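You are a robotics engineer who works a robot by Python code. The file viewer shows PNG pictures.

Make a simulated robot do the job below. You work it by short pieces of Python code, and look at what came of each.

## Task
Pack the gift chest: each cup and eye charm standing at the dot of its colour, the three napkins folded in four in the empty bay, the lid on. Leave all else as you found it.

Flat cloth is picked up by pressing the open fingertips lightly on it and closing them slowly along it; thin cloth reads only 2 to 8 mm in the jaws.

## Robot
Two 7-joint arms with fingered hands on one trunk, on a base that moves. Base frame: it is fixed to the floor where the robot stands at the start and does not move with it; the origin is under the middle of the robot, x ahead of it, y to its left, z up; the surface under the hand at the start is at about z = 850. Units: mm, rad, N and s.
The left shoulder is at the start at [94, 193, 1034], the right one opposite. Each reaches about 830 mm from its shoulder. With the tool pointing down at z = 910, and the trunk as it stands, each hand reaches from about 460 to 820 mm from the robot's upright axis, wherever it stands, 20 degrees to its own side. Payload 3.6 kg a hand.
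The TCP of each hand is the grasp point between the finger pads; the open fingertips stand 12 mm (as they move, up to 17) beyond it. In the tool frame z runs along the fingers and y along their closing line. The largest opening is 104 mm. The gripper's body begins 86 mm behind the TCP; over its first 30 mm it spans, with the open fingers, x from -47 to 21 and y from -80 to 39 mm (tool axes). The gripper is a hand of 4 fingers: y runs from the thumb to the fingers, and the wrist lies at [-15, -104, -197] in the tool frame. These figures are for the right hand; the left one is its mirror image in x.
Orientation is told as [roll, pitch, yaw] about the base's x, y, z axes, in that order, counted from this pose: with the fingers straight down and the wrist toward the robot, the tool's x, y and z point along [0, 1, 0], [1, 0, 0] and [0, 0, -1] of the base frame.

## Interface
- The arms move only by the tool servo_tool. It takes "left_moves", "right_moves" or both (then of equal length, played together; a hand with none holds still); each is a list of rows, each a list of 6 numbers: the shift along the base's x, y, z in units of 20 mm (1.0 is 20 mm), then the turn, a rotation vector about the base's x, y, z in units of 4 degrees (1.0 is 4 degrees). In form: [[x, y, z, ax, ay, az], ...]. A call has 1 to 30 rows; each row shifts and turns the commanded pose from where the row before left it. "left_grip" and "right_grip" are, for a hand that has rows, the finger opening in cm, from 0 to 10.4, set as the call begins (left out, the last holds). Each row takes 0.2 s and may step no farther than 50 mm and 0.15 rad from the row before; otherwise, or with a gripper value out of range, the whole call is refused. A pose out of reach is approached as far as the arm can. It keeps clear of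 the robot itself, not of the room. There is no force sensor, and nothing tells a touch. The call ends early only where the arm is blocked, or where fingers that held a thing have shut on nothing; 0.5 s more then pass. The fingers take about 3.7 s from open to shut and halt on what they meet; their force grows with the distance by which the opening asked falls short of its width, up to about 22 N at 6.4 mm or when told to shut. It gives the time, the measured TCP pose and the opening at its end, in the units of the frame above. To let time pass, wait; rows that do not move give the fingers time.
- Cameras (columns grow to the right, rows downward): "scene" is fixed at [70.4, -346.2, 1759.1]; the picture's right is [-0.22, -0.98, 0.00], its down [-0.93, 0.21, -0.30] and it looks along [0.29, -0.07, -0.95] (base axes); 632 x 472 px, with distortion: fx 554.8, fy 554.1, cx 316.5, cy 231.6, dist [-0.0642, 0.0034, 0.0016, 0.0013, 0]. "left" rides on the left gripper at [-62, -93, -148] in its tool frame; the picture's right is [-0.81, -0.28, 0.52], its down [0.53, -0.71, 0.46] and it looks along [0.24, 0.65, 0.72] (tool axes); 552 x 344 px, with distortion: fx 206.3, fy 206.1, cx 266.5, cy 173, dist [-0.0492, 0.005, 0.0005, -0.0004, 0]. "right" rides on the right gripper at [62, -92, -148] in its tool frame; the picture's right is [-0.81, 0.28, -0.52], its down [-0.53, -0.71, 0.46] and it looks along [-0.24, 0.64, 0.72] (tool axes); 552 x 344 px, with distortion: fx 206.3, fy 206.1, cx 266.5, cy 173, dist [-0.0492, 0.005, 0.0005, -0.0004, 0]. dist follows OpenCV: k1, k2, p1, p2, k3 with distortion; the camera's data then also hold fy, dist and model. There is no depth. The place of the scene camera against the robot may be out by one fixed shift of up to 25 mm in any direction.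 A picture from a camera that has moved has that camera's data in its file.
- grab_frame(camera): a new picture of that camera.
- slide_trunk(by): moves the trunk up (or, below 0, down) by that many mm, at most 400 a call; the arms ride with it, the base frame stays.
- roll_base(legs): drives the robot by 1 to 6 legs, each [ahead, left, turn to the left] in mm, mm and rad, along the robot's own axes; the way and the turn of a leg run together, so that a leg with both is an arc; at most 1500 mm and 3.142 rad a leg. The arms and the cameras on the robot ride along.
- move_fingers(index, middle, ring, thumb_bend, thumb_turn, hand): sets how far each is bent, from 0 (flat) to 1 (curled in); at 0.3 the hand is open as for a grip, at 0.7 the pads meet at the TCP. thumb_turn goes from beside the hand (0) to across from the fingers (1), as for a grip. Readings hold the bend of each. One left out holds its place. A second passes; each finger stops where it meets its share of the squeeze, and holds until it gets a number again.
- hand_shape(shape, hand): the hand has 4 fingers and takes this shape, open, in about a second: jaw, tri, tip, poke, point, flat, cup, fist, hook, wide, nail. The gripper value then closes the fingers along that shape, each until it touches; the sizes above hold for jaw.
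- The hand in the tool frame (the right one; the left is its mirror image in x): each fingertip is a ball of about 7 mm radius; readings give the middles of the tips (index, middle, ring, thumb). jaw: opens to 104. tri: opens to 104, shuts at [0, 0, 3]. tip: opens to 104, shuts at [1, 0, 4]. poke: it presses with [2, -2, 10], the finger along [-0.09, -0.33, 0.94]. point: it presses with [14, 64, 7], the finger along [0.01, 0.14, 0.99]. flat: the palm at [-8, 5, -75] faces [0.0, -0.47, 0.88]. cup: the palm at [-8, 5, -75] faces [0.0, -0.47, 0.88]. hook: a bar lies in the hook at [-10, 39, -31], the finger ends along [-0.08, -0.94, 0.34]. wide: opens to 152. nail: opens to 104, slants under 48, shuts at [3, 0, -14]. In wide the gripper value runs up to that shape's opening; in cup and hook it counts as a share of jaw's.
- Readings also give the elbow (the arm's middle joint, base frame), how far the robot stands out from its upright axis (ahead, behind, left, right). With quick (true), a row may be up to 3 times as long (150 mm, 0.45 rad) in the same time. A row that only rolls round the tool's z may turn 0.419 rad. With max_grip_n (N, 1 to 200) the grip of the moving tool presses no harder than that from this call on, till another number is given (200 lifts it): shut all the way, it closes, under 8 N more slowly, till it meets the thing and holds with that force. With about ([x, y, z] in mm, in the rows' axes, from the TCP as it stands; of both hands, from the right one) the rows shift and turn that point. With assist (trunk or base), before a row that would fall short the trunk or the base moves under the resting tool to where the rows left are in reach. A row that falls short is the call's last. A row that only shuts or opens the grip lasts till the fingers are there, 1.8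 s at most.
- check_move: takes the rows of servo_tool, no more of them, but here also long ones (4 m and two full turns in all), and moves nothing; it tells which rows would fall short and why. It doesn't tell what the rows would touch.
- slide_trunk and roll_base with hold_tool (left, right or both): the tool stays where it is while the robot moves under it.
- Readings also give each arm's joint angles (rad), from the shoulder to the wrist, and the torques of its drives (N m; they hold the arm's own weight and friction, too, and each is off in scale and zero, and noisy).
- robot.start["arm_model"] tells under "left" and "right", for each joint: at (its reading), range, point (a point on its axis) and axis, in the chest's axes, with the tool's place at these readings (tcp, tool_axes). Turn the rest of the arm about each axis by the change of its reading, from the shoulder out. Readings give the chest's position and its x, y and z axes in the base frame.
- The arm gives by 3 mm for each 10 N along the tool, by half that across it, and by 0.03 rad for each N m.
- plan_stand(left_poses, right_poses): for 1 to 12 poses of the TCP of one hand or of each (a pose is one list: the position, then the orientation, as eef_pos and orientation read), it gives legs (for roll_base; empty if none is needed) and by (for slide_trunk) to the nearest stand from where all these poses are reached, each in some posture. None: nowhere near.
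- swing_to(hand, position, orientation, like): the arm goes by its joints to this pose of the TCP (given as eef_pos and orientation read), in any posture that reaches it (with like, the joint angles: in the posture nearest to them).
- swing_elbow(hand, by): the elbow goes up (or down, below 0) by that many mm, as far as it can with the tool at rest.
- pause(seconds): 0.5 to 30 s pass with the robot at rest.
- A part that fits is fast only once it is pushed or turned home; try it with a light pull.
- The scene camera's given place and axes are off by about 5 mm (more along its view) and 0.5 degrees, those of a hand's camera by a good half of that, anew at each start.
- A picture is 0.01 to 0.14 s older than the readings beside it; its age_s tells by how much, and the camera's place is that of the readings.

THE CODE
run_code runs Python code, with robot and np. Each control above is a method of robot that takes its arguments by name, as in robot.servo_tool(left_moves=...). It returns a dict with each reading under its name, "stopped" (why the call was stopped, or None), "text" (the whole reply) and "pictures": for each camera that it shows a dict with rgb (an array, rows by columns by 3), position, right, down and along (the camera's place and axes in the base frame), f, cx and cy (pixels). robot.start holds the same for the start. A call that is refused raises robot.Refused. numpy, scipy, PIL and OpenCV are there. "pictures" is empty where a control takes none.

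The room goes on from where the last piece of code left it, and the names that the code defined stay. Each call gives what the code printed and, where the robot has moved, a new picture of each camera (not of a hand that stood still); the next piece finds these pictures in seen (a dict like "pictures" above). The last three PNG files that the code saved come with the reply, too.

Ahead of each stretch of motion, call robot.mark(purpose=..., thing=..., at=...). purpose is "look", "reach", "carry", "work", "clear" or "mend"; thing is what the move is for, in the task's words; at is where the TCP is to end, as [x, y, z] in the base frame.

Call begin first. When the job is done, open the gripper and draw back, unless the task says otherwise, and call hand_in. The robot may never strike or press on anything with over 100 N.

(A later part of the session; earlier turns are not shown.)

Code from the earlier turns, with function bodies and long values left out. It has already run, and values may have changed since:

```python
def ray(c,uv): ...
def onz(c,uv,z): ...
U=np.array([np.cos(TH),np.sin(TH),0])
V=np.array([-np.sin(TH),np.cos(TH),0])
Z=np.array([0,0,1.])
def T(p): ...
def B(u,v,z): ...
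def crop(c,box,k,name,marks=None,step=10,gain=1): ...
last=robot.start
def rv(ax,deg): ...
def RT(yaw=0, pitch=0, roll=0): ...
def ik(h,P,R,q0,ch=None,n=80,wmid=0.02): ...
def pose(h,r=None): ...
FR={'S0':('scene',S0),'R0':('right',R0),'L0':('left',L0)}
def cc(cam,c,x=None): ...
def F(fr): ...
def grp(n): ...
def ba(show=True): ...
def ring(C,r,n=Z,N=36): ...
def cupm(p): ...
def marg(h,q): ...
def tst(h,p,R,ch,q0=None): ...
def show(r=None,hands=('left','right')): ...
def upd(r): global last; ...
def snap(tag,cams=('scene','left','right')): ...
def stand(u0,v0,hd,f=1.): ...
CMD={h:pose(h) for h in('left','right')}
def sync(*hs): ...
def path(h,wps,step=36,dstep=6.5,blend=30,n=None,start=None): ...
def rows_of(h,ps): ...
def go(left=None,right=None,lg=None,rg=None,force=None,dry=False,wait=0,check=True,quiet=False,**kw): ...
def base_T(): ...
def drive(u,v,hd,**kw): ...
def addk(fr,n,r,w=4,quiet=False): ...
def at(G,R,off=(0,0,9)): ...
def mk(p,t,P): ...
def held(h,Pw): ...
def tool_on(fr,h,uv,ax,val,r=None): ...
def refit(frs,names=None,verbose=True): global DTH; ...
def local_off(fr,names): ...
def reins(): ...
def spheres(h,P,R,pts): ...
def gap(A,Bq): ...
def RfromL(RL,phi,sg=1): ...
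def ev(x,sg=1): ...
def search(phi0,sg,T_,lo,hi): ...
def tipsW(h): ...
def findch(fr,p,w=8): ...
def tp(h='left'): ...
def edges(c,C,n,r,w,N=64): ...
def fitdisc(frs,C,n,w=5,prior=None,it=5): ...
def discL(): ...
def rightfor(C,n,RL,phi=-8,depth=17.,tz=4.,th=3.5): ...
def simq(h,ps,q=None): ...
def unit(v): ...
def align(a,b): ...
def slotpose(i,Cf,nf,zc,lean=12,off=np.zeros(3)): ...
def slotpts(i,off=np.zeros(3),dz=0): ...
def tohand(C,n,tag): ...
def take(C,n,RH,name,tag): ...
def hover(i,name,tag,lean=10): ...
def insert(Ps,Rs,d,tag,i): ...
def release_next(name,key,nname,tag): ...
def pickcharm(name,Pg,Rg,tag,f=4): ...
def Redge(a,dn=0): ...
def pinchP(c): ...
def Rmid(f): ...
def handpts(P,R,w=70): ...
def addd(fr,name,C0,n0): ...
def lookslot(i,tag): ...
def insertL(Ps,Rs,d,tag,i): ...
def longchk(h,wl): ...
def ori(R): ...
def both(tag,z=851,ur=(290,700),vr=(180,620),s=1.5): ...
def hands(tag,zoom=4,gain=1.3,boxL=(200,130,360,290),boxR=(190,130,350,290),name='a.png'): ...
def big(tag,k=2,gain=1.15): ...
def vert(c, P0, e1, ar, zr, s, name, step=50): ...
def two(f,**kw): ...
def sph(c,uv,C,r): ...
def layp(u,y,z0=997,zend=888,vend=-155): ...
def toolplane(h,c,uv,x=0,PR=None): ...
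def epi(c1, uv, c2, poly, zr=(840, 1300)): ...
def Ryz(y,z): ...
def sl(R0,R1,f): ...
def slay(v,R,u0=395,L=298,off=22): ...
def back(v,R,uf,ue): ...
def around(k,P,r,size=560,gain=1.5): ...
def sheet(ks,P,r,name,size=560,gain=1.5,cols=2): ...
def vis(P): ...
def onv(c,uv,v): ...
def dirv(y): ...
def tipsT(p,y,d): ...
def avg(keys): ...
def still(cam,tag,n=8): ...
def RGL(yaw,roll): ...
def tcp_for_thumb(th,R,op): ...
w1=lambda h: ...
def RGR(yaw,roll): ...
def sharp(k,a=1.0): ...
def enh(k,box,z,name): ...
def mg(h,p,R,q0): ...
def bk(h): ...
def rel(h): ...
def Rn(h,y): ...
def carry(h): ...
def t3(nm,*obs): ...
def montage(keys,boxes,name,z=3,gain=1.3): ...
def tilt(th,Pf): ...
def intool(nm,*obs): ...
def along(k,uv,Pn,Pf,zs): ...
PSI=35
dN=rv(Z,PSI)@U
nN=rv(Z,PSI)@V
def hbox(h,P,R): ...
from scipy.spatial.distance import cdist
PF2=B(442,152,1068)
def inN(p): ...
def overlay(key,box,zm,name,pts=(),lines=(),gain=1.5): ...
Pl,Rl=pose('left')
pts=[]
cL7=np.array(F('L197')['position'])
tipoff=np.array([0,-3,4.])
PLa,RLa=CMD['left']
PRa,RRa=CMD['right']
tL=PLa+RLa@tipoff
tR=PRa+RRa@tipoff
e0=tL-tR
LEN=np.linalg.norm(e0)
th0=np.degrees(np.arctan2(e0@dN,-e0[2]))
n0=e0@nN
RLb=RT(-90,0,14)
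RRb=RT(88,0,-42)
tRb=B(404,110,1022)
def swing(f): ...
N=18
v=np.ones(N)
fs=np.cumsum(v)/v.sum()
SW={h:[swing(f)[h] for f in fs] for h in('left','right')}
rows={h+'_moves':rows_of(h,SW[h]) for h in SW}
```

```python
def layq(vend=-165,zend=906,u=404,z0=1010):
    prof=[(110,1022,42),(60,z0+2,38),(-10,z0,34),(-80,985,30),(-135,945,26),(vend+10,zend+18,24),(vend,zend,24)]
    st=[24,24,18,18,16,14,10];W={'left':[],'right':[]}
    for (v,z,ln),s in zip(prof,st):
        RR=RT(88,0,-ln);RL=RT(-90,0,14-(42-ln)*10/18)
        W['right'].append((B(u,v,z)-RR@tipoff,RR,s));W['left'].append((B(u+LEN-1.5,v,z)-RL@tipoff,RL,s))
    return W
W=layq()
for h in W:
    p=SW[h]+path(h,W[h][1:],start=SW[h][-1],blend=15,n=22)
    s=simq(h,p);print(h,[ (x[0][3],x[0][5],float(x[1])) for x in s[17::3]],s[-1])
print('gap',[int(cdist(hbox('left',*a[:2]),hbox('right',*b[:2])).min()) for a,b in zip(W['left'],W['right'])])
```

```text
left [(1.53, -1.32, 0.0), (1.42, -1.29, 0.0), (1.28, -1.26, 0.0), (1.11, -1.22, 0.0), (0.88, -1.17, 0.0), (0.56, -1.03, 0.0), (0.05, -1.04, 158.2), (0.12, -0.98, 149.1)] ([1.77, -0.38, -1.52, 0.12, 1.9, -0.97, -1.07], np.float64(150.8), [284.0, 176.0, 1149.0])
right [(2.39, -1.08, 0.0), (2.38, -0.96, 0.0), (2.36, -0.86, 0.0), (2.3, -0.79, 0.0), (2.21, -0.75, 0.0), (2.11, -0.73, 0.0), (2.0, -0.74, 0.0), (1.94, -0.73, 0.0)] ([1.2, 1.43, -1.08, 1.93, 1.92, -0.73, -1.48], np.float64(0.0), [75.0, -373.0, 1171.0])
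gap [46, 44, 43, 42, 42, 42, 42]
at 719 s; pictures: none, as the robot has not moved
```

```python
print({k:last[k] for k in last if 'out' in k or 'base' in k or 'trunk' in k})
for (bu,bv) in ((-46,15),(-46,-15),(-66,-15),(-66,-40)):
    ch=stand(bu,bv,0.5);out=[]
    for h in W:
        q=np.array(simq(h,SW[h])[-1][0]);o=[]
        for P,R in path(h,W[h][1:],start=SW[h][-1],blend=15,n=12):
            q,e,a,pts=ik(h,P,R,q,ch,n=25,wmid=.01);o.append((round(q[3],2),round(e)))
        out.append((h,max(o)[0],min(o)[0],max(x[1] for x in o)))
    print(bu,bv,out)
```

```text
{'trunk travel left (down, up)': [-440.0, 96.0], 'stands out': [620.0, 260.0, 420.0, 340.0], "right joints allow a turn about the tool's z of": [4.363, -1.571], "left joints allow a turn about the tool's z of": [1.047, -2.793]}
-46 15 [('left', np.float64(1.6), np.float64(0.82), 0), ('right', np.float64(2.33), np.float64(2.11), 0)]
-46 -15 [('left', np.float64(1.6), np.float64(0.96), 0), ('right', np.float64(2.31), np.float64(2.14), 0)]
-66 -15 [('left', np.float64(1.49), np.float64(0.78), 0), ('right', np.float64(2.23), np.float64(2.06), 0)]
-66 -40 [('left', np.float64(1.48), np.float64(0.89), 0), ('right', np.float64(2.21), np.float64(2.05), 0)]
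at 719 s; pictures: none, as the robot has not moved
```

```python
tRb=B(404,156,1026)
SW={h:[swing(f)[h] for f in fs] for h in('left','right')}
rows={h+'_moves':rows_of(h,SW[h]) for h in SW}
c=robot.check_move(**rows)['text'];print(c[:60]);assert 'every row' in c
mk('mend','teal napkin',SW['left'][-1][0])
r=upd(robot.servo_tool(**rows));print(r['stopped'])
for h in SW: CMD[h]=SW[h][-1]
show();snap('200');still('left','200',5);still('right','200',5);still('scene','200',5);big('200',gain=1.3)
```

```text
every row is in reach
left fingertips at the last pose, as n
None
t 723.4 stopped None
left T [ 505.5  153.5 1029.9] rpyT [ 13.8   0.1 -90. ] w 0.0 tri q [1.587, 0.478, -0.899, 1.571, 1.419, -1.377, -0.752] elbT [ 281.5  442.2 1112. ]
   bend [0.68, 0.7, 1.0, 0.7, 1.0] tips [[-9.2, 3.3, 4.5], [9.7, 5.4, 5.1], [25.0, -4.2, -66.5], [0.4, -9.3, 3.3]]
right T [ 402.8  159.8 1030.2] rpyT [-42.4  -0.1  87.9] w 0.0 tri q [1.974, 0.641, -1.642, 2.323, 0.661, -1.002, 0.18] elbT [ 283.4 -229.3 1202. ]
   bend [0.7, 0.72, 1.0, 0.69, 1.0] tips [[10.9, 1.7, 4.6], [-9.9, 1.7, 3.2], [-24.9, -4.3, -66.1], [1.3, -9.9, 2.7]]
at 724 s; pictures: scene, right, left, a.png, b.png
```

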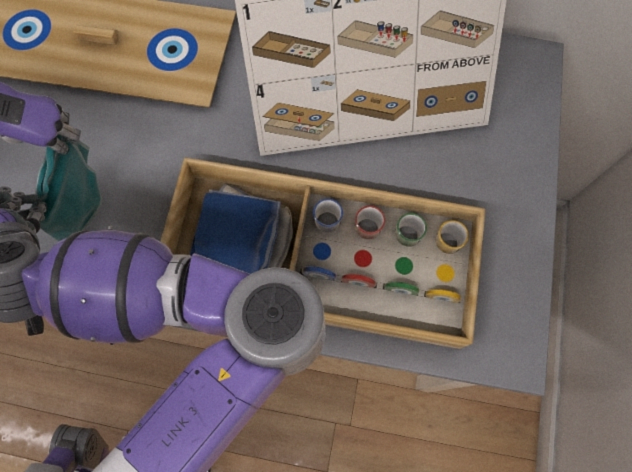

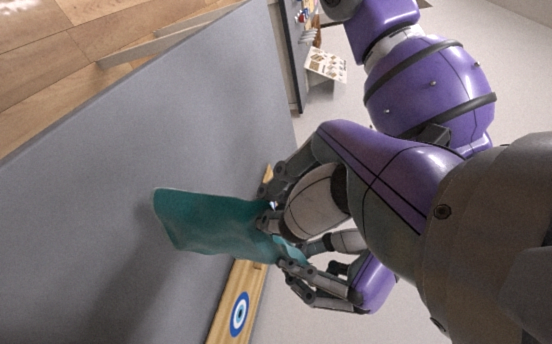

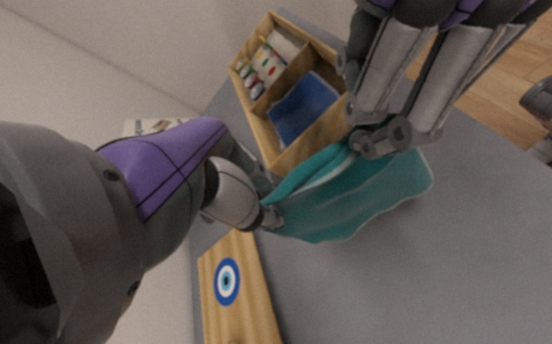

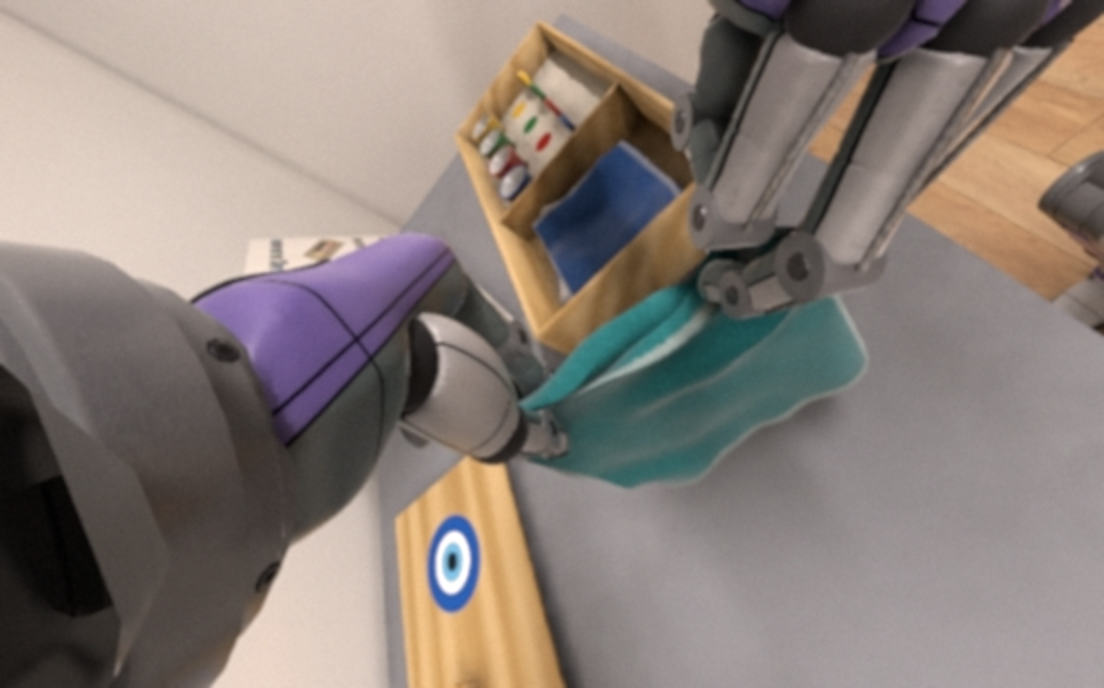

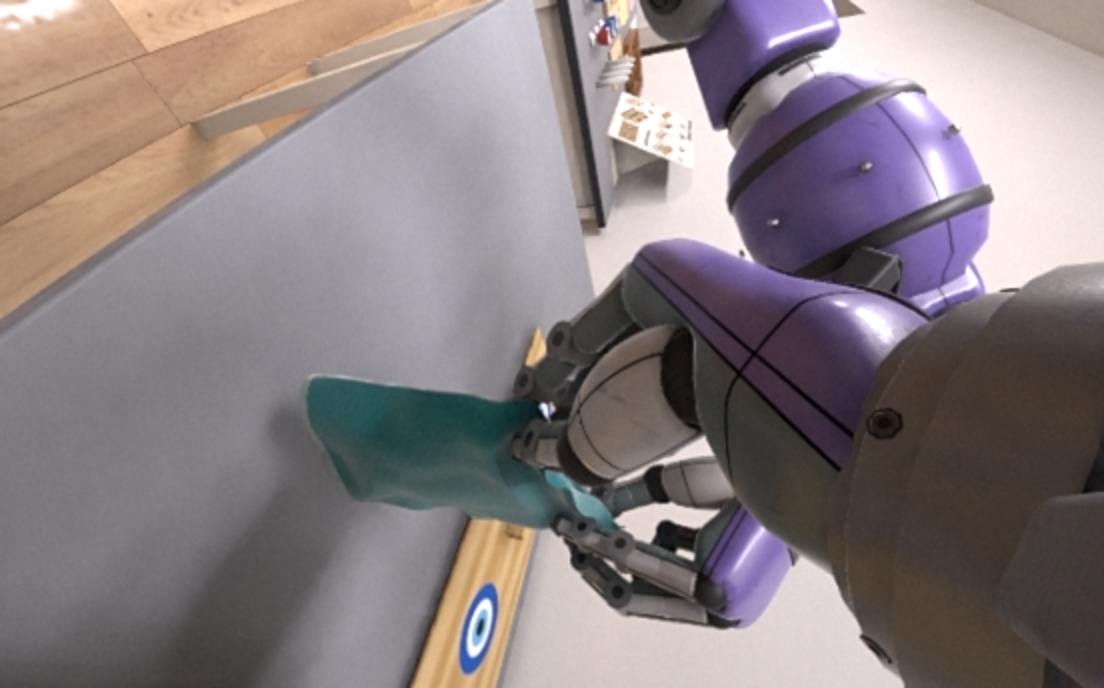

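```python
crop(FR['L200'][1],(250,120,450,260),5,'a.png',gain=1.6)
crop(FR['R200'][1],(140,175,320,285),6,'b.png',gain=2.0)
crop(FR['S200'][1],(10,115,120,250),7,'c.png',gain=1.9)
```

```text
at 724 s; pictures: a.png, b.png, c.png
```

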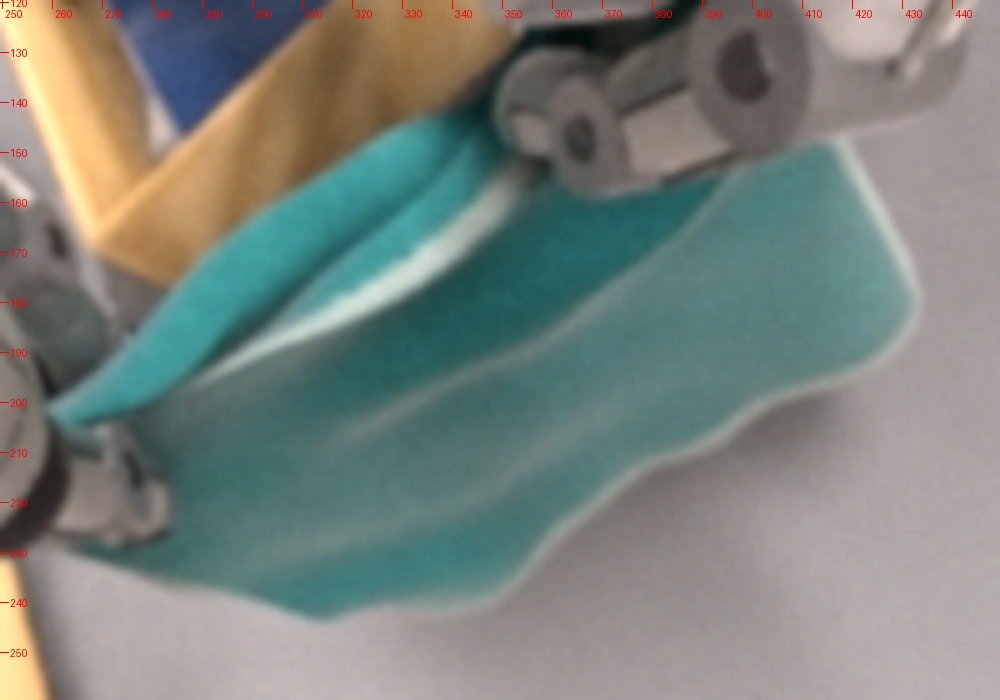

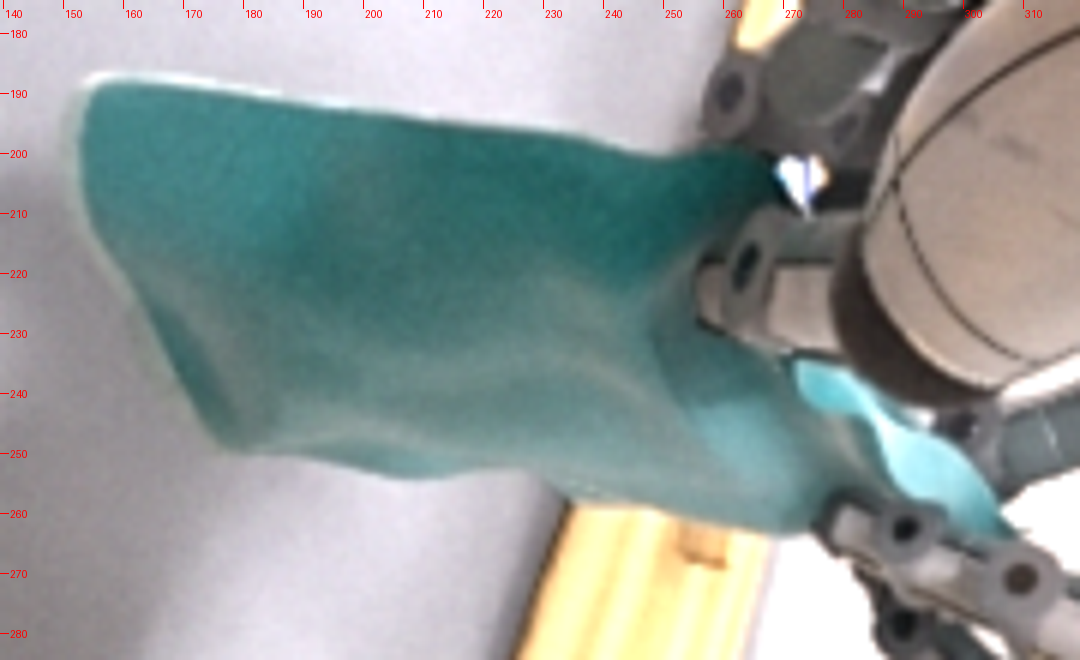

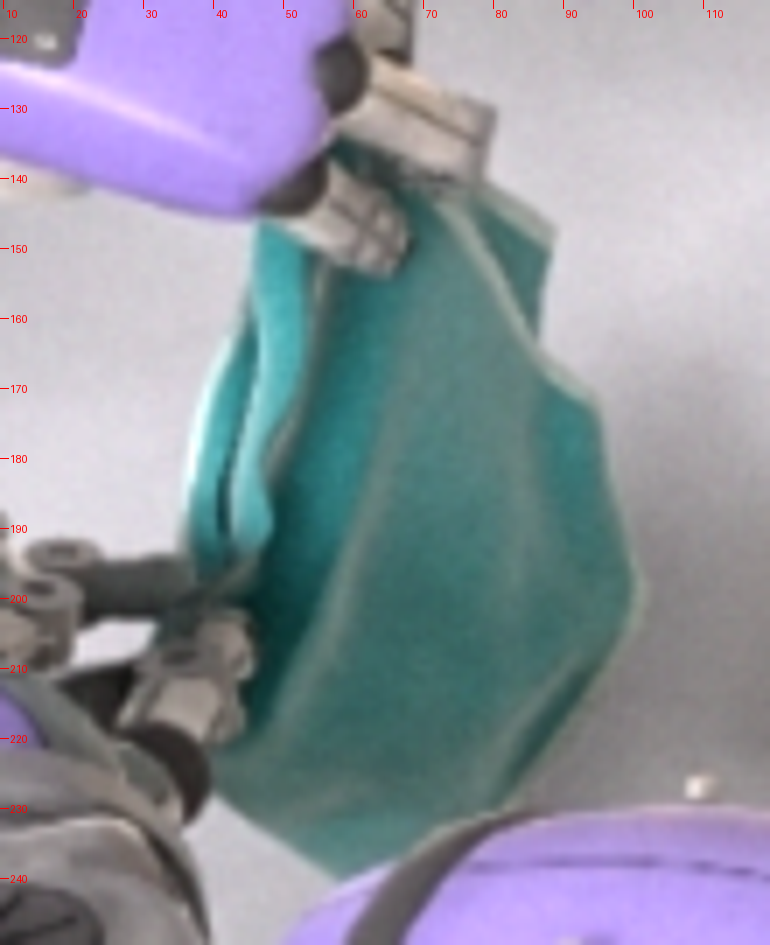

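```python
t3('ridge end',('L200',(432,177)),('R200',(153.5,188)))
t3('outer right corner',('R200',(177,250)),('S200',(101.5,199)))
t3('outer right b',('R200',(209,254.5)),('S200',(94.5,172)))
t3('inner right corner',('R200',(209,254.5)),('S200',(88.5,147.5)))
t3('left corner',('L200',(314,243.5)),('S200',(88.5,147.5)))
t3('left corner b',('L200',(348,240)),('S200',(88.5,147.5)))
for z in (880,900,920): print(z,T(onz(F('L200'),(314,243.5),z)).round(),T(onz(F('L200'),(348,240),z)).round(),T(onz(F('S200'),(88.5,147.5),z)).round(),T(onz(F('S200'),(101.5,199),z)).round(),T(onz(F('S200'),(94.5,172),z)).round())
```

```text
ridge end [385. 164. 901.] [0.8, 0.7]
outer right corner [475. 131. 890.] [0.2, 0.1]
outer right b [511. 145. 915.] [0.4, 0.3]
inner right corner [559. 169. 889.] [8.3, 8.0]
left corner [542. 162. 926.] [4.8, 3.7]
left corner b [527. 170. 909.] [21.0, 15.6]
880 [558. 146. 880.] [509. 167. 880.] [567. 189. 880.] [478. 136. 880.] [524. 163. 880.]
900 [548. 153. 900.] [502. 172. 900.] [559. 178. 900.] [472. 126. 900.] [516. 153. 900.]
920 [538. 160. 920.] [495. 178. 920.] [551. 167. 920.] [465. 117. 920.] [509. 143. 920.]
at 724 s; pictures: none, as the robot has not moved
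```

```python
mk('carry','teal napkin',CMD['left'][0]-V*110)
cb={h:CMD[h] for h in CMD};eb={h:pose(h)[0]-CMD[h][0] for h in CMD};print({h:T(e).round(1) for h,e in eb.items()})
drive(-46.1,15.3,0.5)
for h in eb: CMD[h]=(CMD[h][0]-eb[h],CMD[h][1])
show();snap('201');big('201',gain=1.3);print({h:T(CMD[h][0]).round(1) for h in CMD})
```

```text
{'left': array([0.6, 0.5, 0. ]), 'right': array([1.3, 0.7, 1.2])}
base (array([-46.3,  12.5]), np.float64(0.36709663574090284)) None
t 726.3 stopped None
left T [ 505.6   43.1 1030.4] rpyT [ 13.8   0.3 -90.2] w 0.0 tri q [1.588, 0.476, -0.901, 1.569, 1.419, -1.379, -0.752] elbT [ 282.2  332.4 1113. ]
   bend [0.68, 0.7, 1.0, 0.7, 1.0] tips [[-9.2, 3.3, 4.5], [9.7, 5.4, 5.1], [25.0, -4.2, -66.5], [0.4, -9.3, 3.3]]
right T [ 402.7   49.2 1030.2] rpyT [-42.4  -0.1  87.8] w 0.0 tri q [1.974, 0.642, -1.642, 2.323, 0.661, -1.002, 0.18] elbT [ 281.9 -338.9 1202. ]
   bend [0.7, 0.72, 1.0, 0.69, 1.0] tips [[10.9, 1.7, 4.6], [-9.9, 1.7, 3.2], [-24.9, -4.3, -66.1], [1.3, -9.9, 2.7]]
{'left': array([ 504.9,   42.6, 1030.4]), 'right': array([ 401.4,   48.5, 1029. ])}
at 727 s; pictures: scene, right, left, a.png, b.png
```

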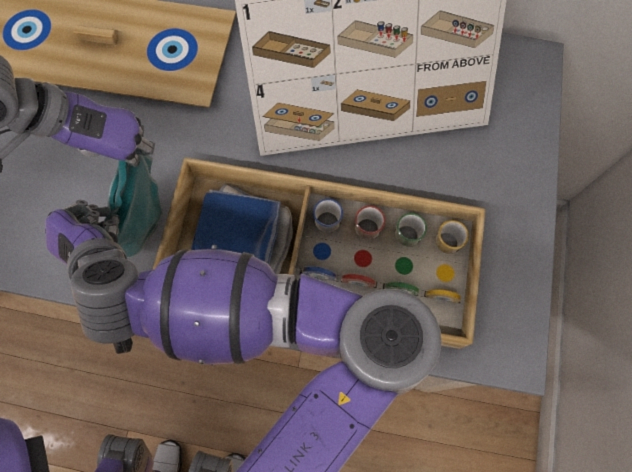

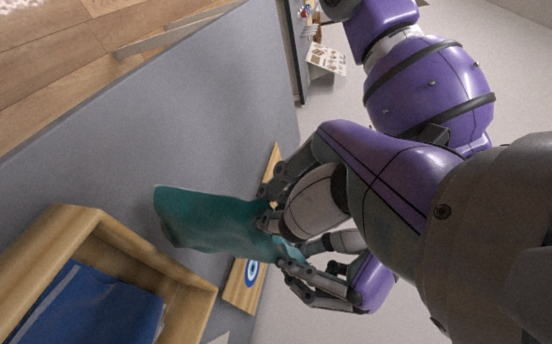

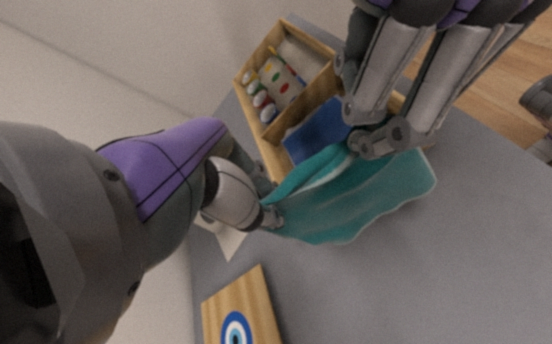

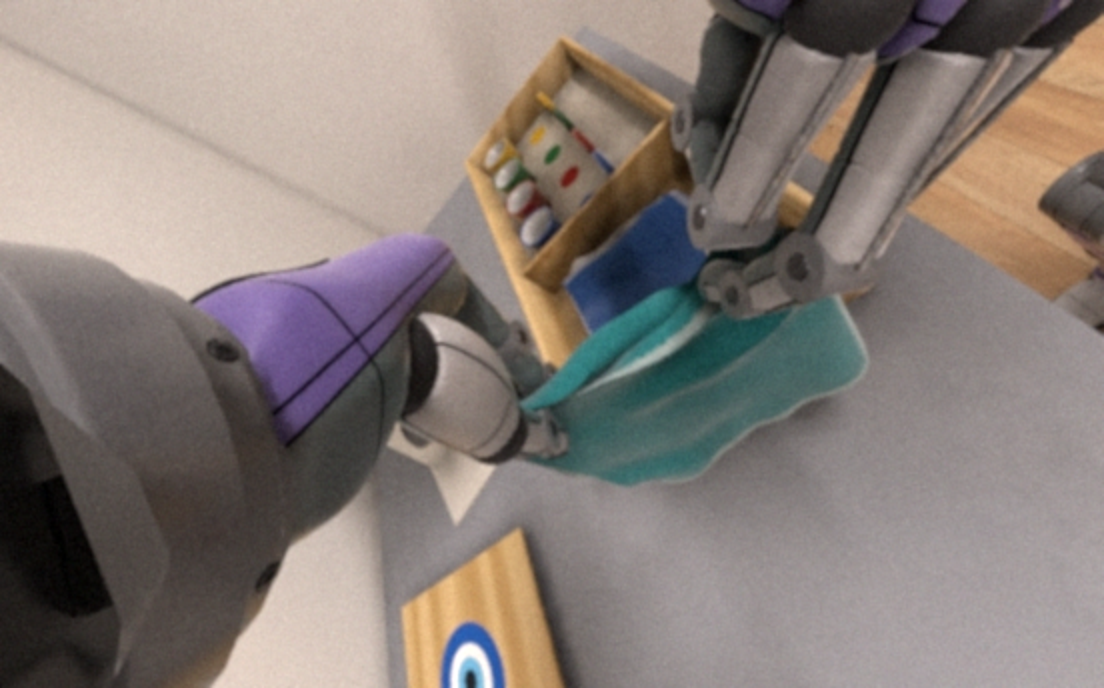

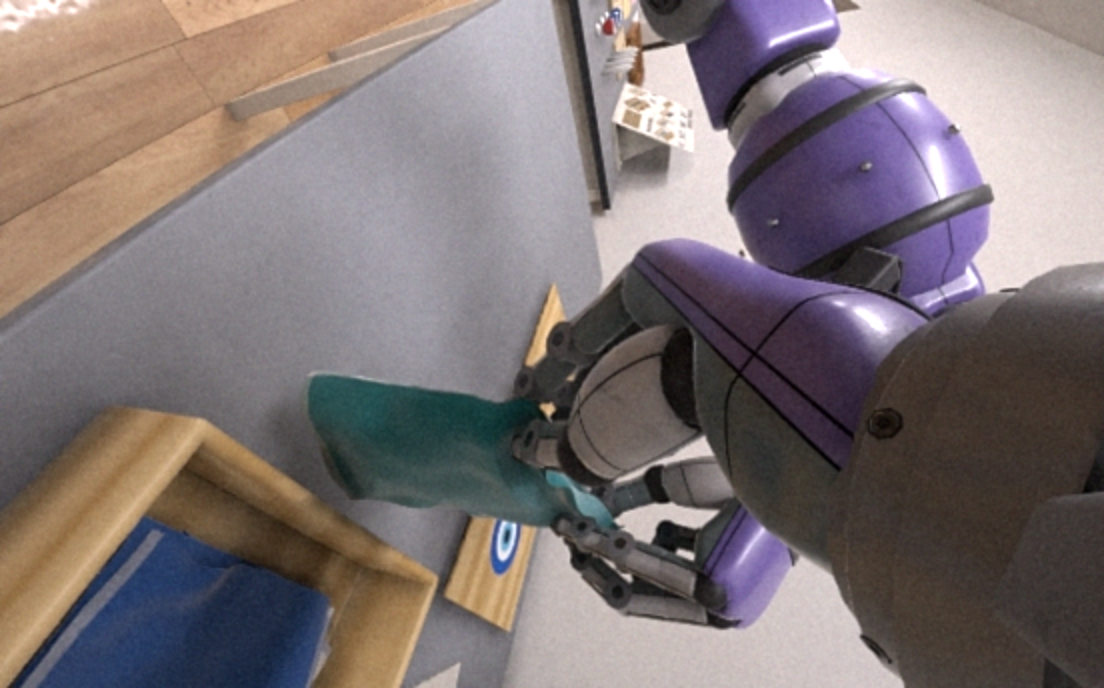

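```python
def layq(vend=-153,zend=906,u=400):
    prof=[(25,1008,39,16),(-15,1003,35,18),(-78,982,30,18),(-126,945,26,16),(vend+9,zend+18,24,14),(vend,zend,24,10)]
    W={'left':[],'right':[]}
    for (v,z,ln,s) in prof:
        RR=RT(88,0,-ln);RL=RT(-90,0,14-(42-ln)*8/18)
        W['right'].append((B(u,v,z)-RR@tipoff,RR,s));W['left'].append((B(u+LEN-1.5,v,z)-RL@tipoff,RL,s))
    return W
W=layq()
go(left=W['left'],right=W['right'],blend=15,dry=True)
mk('carry','teal napkin',W['left'][-1][0])
go(left=W['left'],right=W['right'],blend=15)
show();snap('202');still('left','202',5);still('right','202',5);big('202',gain=1.5)
```

```text
17 rows: every row is in reach
left fingertips at the last pose, as now bent (base frame): [[390.0, -342.0, 904.0], [407.0, -350.0, 906.0], [417.0, -345.0, 978.0], [403.0, -334.0, 906.0]]
right fingertips at the last pose, as now bent (base frame): [[301.0, -290.0, 903.0], [318.0, -298.0, 912.0], [303.0, -297.0, 981.0], [304.0, -303.0, 908.0]]
left T [ 500.5 -156.   909.9] err [-0.9 -0.  -0.1] [-0.  -0.  -0.1] w 0.0 t 731.5
right T [ 401.2 -148.7  912. ] err [2.8 1.3 2.3] [-0.1 -0.5  0.1] w 0.0 t 731.5
t 731.5 stopped None
left T [ 500.5 -156.   909.9] rpyT [  6.    0.  -90.1] w 0.0 tri q [1.609, -0.058, -1.213, 0.97, 1.377, -1.077, -0.75] elbT [ 302.5  164.7 1102. ]
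   bend [0.68, 0.7, 1.0, 0.7, 1.0] tips [[-9.2, 3.3, 4.5], [9.7, 5.4, 5.1], [25.0, -4.2, -66.5], [0.4, -9.3, 3.3]]
right T [ 401.2 -148.7  912. ] rpyT [-24.5  -0.2  88.1] w 0.0 tri q [1.925, 1.21, -1.887, 2.128, 1.445, -0.508, -0.791] elbT [ 150.6 -458.9 1191. ]
   bend [0.7, 0.72, 1.0, 0.69, 1.0] tips [[10.9, 1.7, 4.6], [-10.2, 2.0, 2.1], [-24.9, -4.3, -66.1], [-0.4, -9.2, 2.6]]
at 731 s; pictures: scene, right, left, a.png, b.png
```

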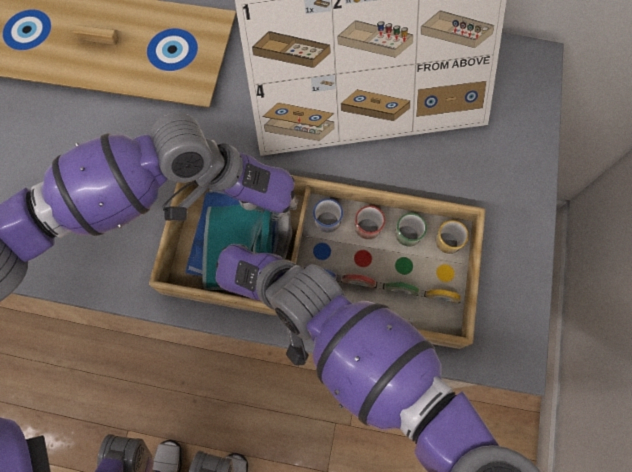

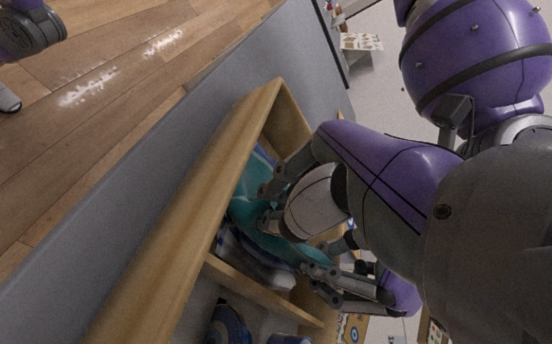

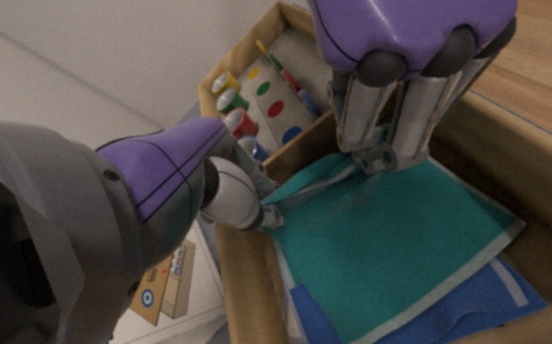

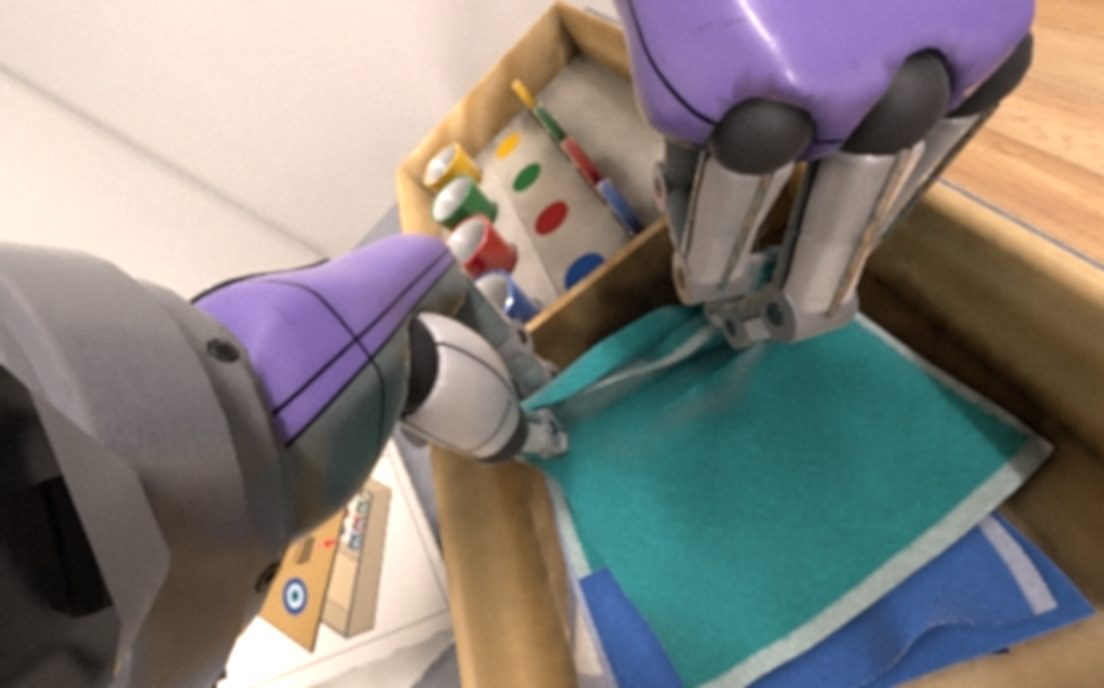

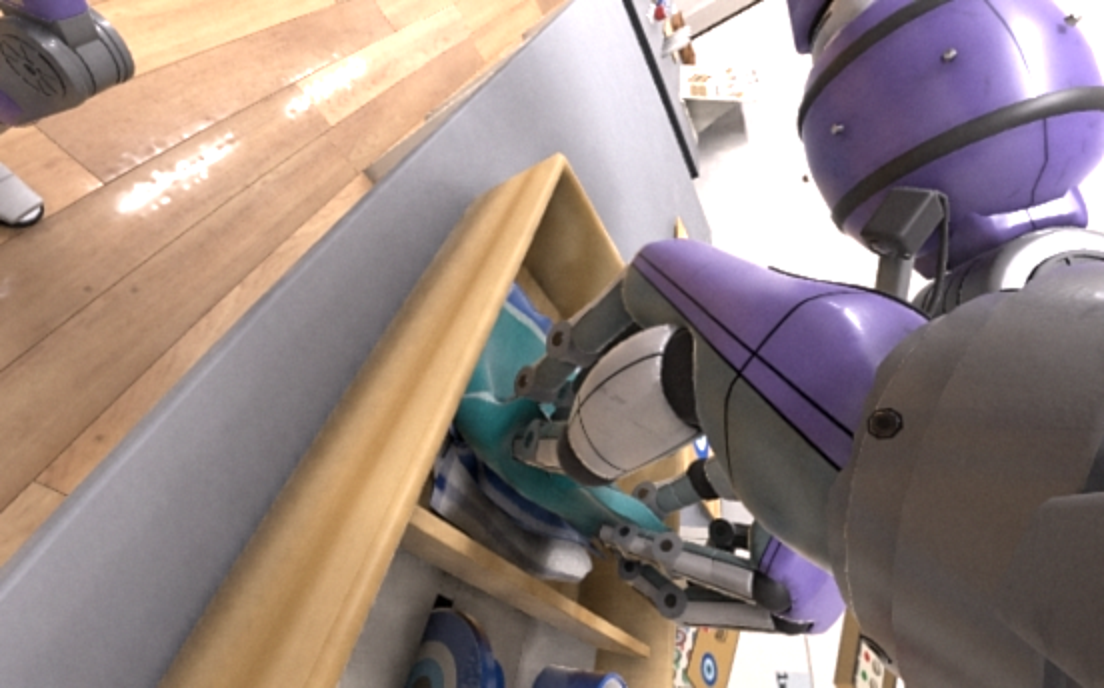

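```python
mk('clear','teal napkin',CMD['left'][0]+Z*70-V*12)
c0={h:CMD[h] for h in CMD}
two(lambda h:[(c0[h][0]-V*12+Z*1,c0[h][1],3)],lg=24,rg=24,wait=1)
snap('203');big('203',gain=1.5);show()
```

```text
left T [ 501.8 -167.4  911.7] err [0.4 0.6 0.7] [-0.1 -0.2  0. ] w 24.2 t 733.0
right T [ 400.7 -160.5  911.8] err [2.2 1.5 1.1] [-0.1 -0.2  0.1] w 24.6 t 733.0
t 733.0 stopped None
left T [ 501.8 -167.4  911.7] rpyT [  6.2   0.  -90. ] w 24.2 tri q [1.707, -0.075, -1.405, 0.915, 1.567, -0.969, -0.754] elbT [ 308.8  157.6 1128. ]
   bend [0.6, 0.6, 0.95, 0.6, 1.0] tips [[-8.3, 19.6, 3.7], [9.2, 18.7, 3.7], [24.7, -7.3, -56.3], [-0.2, -19.7, 2.6]]
right T [ 400.7 -160.5  911.8] rpyT [-24.2   0.   88.1] w 24.6 tri q [1.925, 1.236, -1.888, 2.114, 1.508, -0.511, -0.867] elbT [ 143.3 -462.1 1193. ]
   bend [0.61, 0.61, 0.95, 0.61, 1.0] tips [[9.3, 19.6, 2.0], [-8.7, 19.7, 4.3], [-26.2, -6.9, -55.9], [0.0, -20.5, 3.0]]
at 733 s; pictures: scene, right, left, a.png, b.png
```

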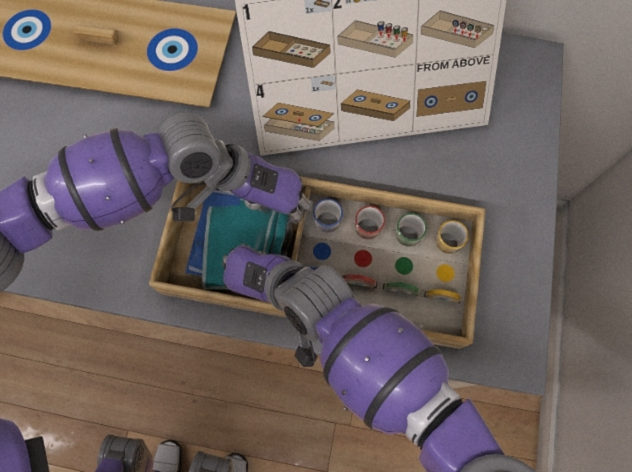

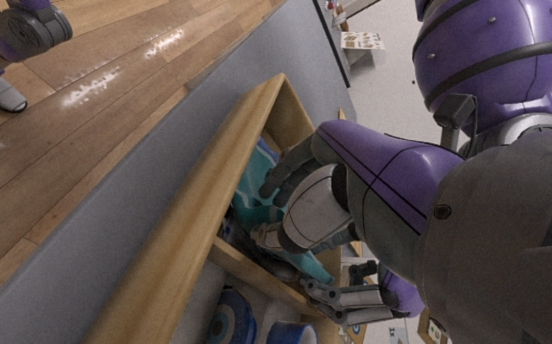

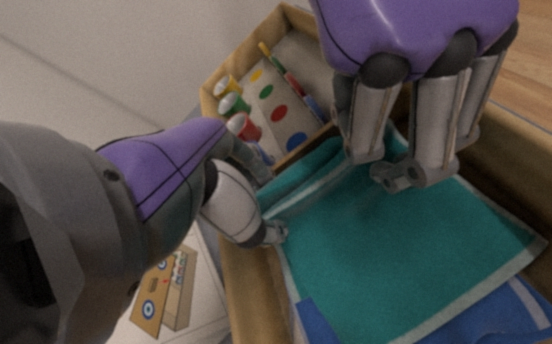

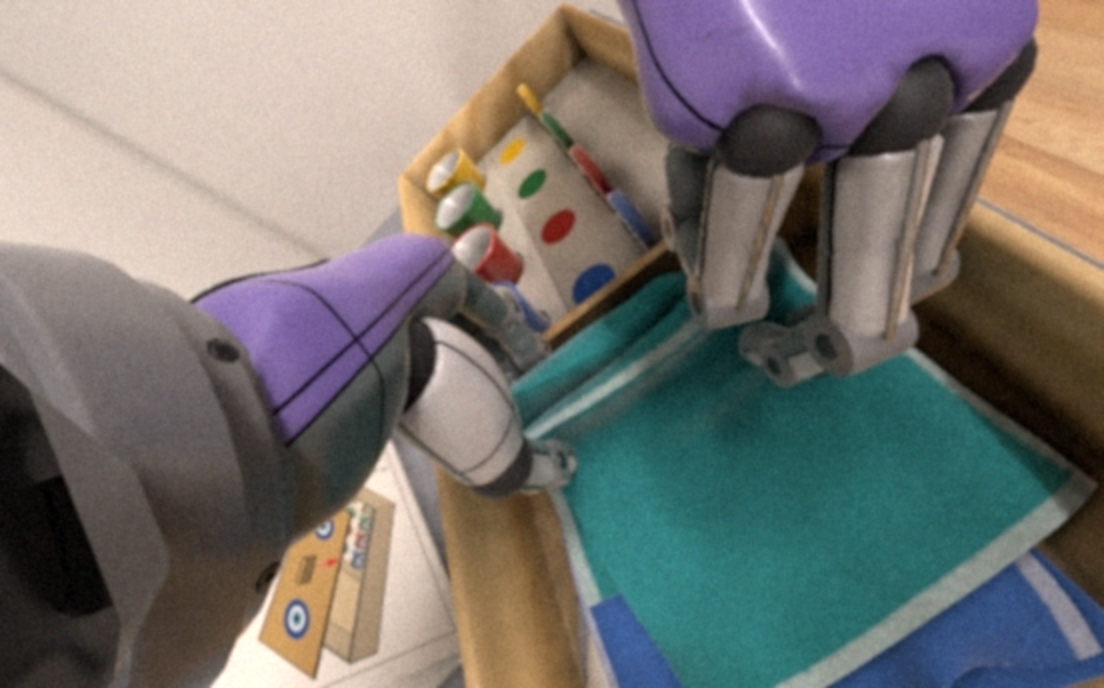

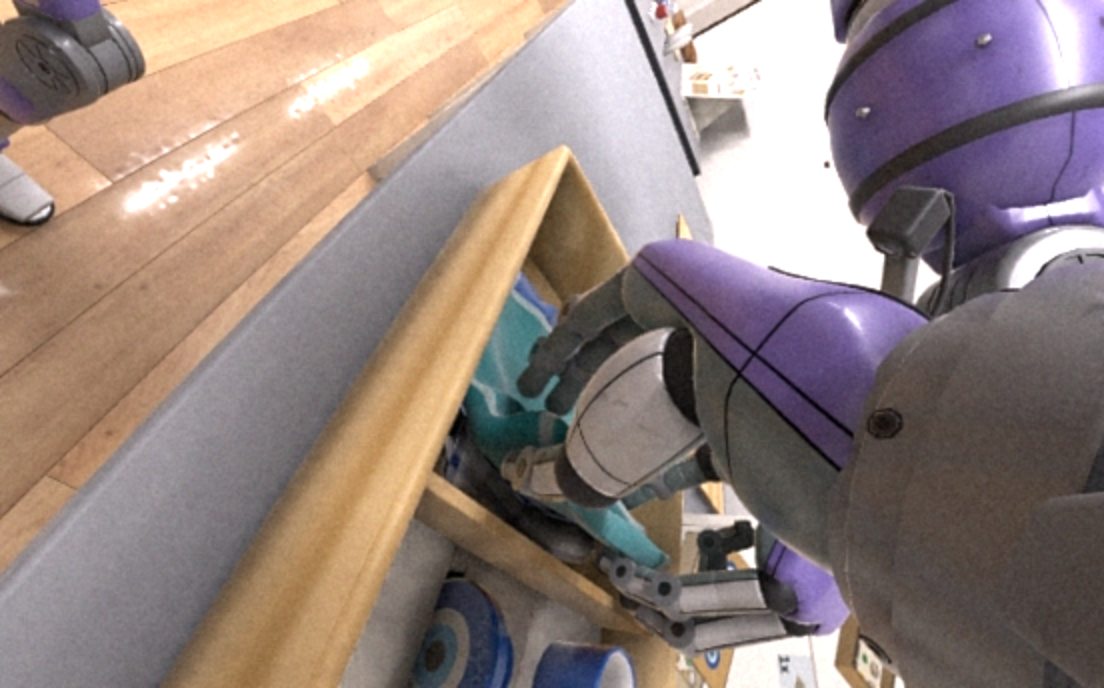

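```python
c0={h:CMD[h] for h in CMD}
mk('clear','teal napkin',c0['left'][0]+Z*85-V*20)
two(lambda h:[(c0[h][0]-V*7+Z*9,c0[h][1],5),(c0[h][0]-V*18+Z*28,c0[h][1],10),(c0[h][0]-V*20+Z*85,c0[h][1],22)],blend=6)
snap('204');still('left','204',5);still('right','204',5);big('204',gain=1.5);show()
```

```text
left T [ 501.9 -187.5  996.5] err [0.5 0.5 0.5] [-0.  -0.1  0. ] w 24.2 t 735.3
right T [ 399.8 -181.2  996.8] err [1.3 0.7 1.1] [-0.1 -0.1  0.1] w 24.6 t 735.3
t 735.3 stopped None
left T [ 501.9 -187.5  996.5] rpyT [  6.1   0.  -90. ] w 24.2 tri q [1.915, -0.115, -1.47, 0.906, 1.738, -1.018, -0.679] elbT [ 317.5  145.  1188. ]
   bend [0.6, 0.6, 0.95, 0.6, 1.0] tips [[-8.3, 19.6, 3.7], [9.2, 18.7, 3.7], [24.7, -7.3, -56.3], [-0.2, -19.7, 2.6]]
right T [ 399.8 -181.2  996.8] rpyT [-24.1  -0.   88.1] w 24.6 tri q [2.072, 1.346, -1.749, 2.166, 1.742, -0.744, -0.956] elbT [ 113.9 -474.8 1212. ]
   bend [0.61, 0.61, 0.95, 0.61, 1.0] tips [[9.3, 19.6, 2.0], [-8.7, 19.7, 4.3], [-26.2, -6.9, -55.9], [0.0, -20.5, 3.0]]
at 735 s; pictures: scene, right, left, a.png, b.png
```

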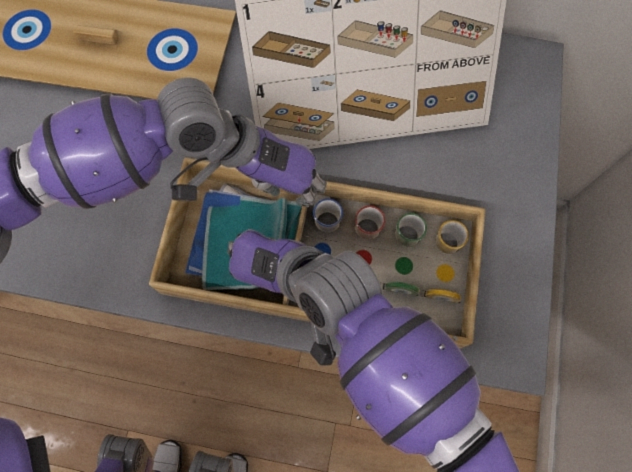

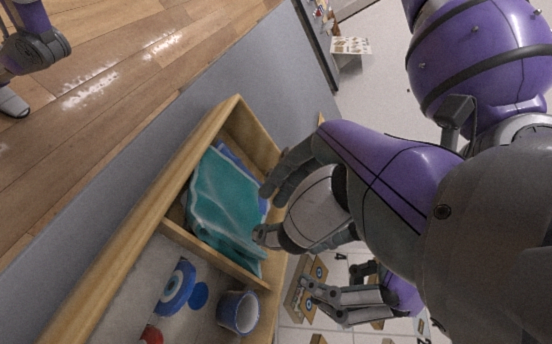

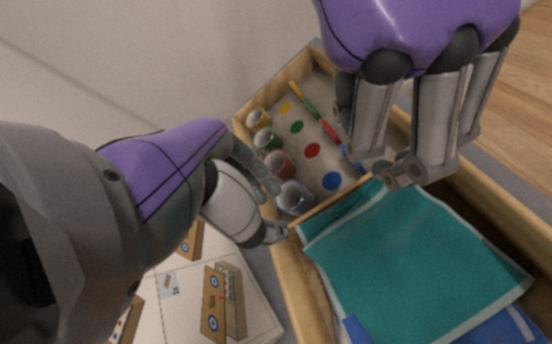

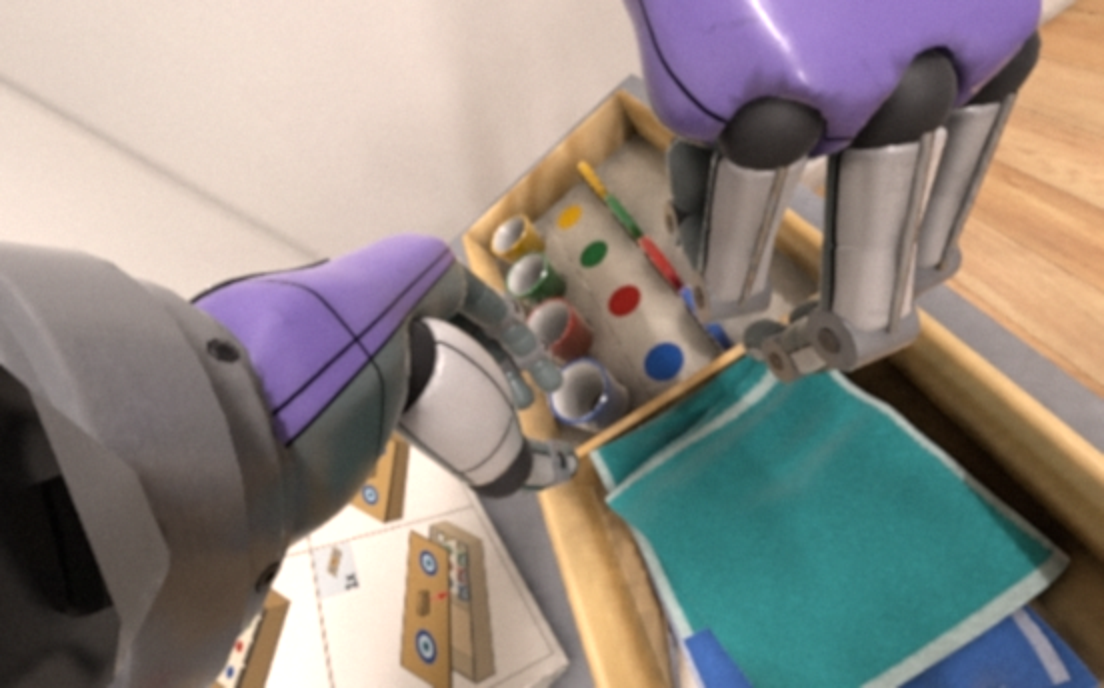

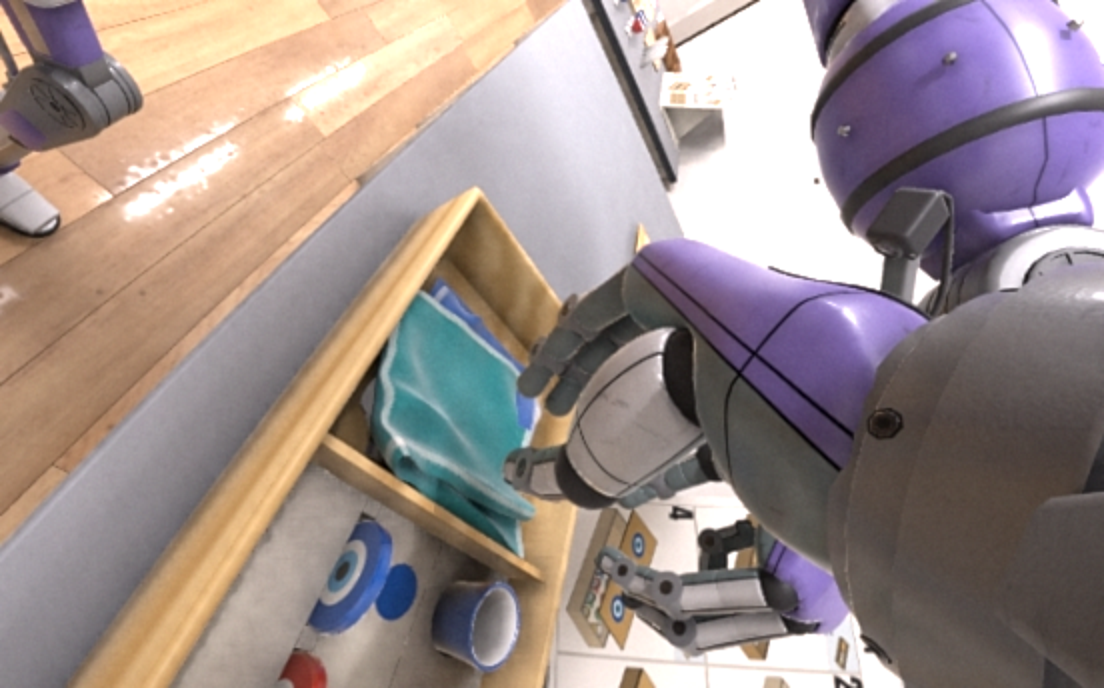

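```python
crop(FR['L204'][1],(280,160,440,300),6,'a.png',gain=1.7)
crop(FR['R204'][1],(170,130,290,300),6,'b.png',gain=1.9)
t3('upper roll end',('L204',(303.5,249.5)),('R204',(267,256)))
t3('lower roll end',('L204',(296,228)),('R204',(261,277)))
t3('ridge end',('L204',(533,280)),('R204',(211,146)))
pts=[];cR=np.array(F('R204')['position'])
for uv in ((225,236),(245,246),(200,226)):
    rr=ray(F('R204'),uv)
    for z in (890,900,910,920): p=onz(F('R204'),uv,z);pts.append((p,str(z)))
overlay('L204',(280,160,440,300),6,'c.png',pts=pts,gain=1.7)
```

```text
upper roll end [ 523. -171.  911.] [0.4, 0.4]
lower roll end [ 523. -201.  909.] [0.3, 0.3]
ridge end [368. -73. 881.] [5.9, 2.1]
at 735 s; pictures: a.png, b.png, c.png
```

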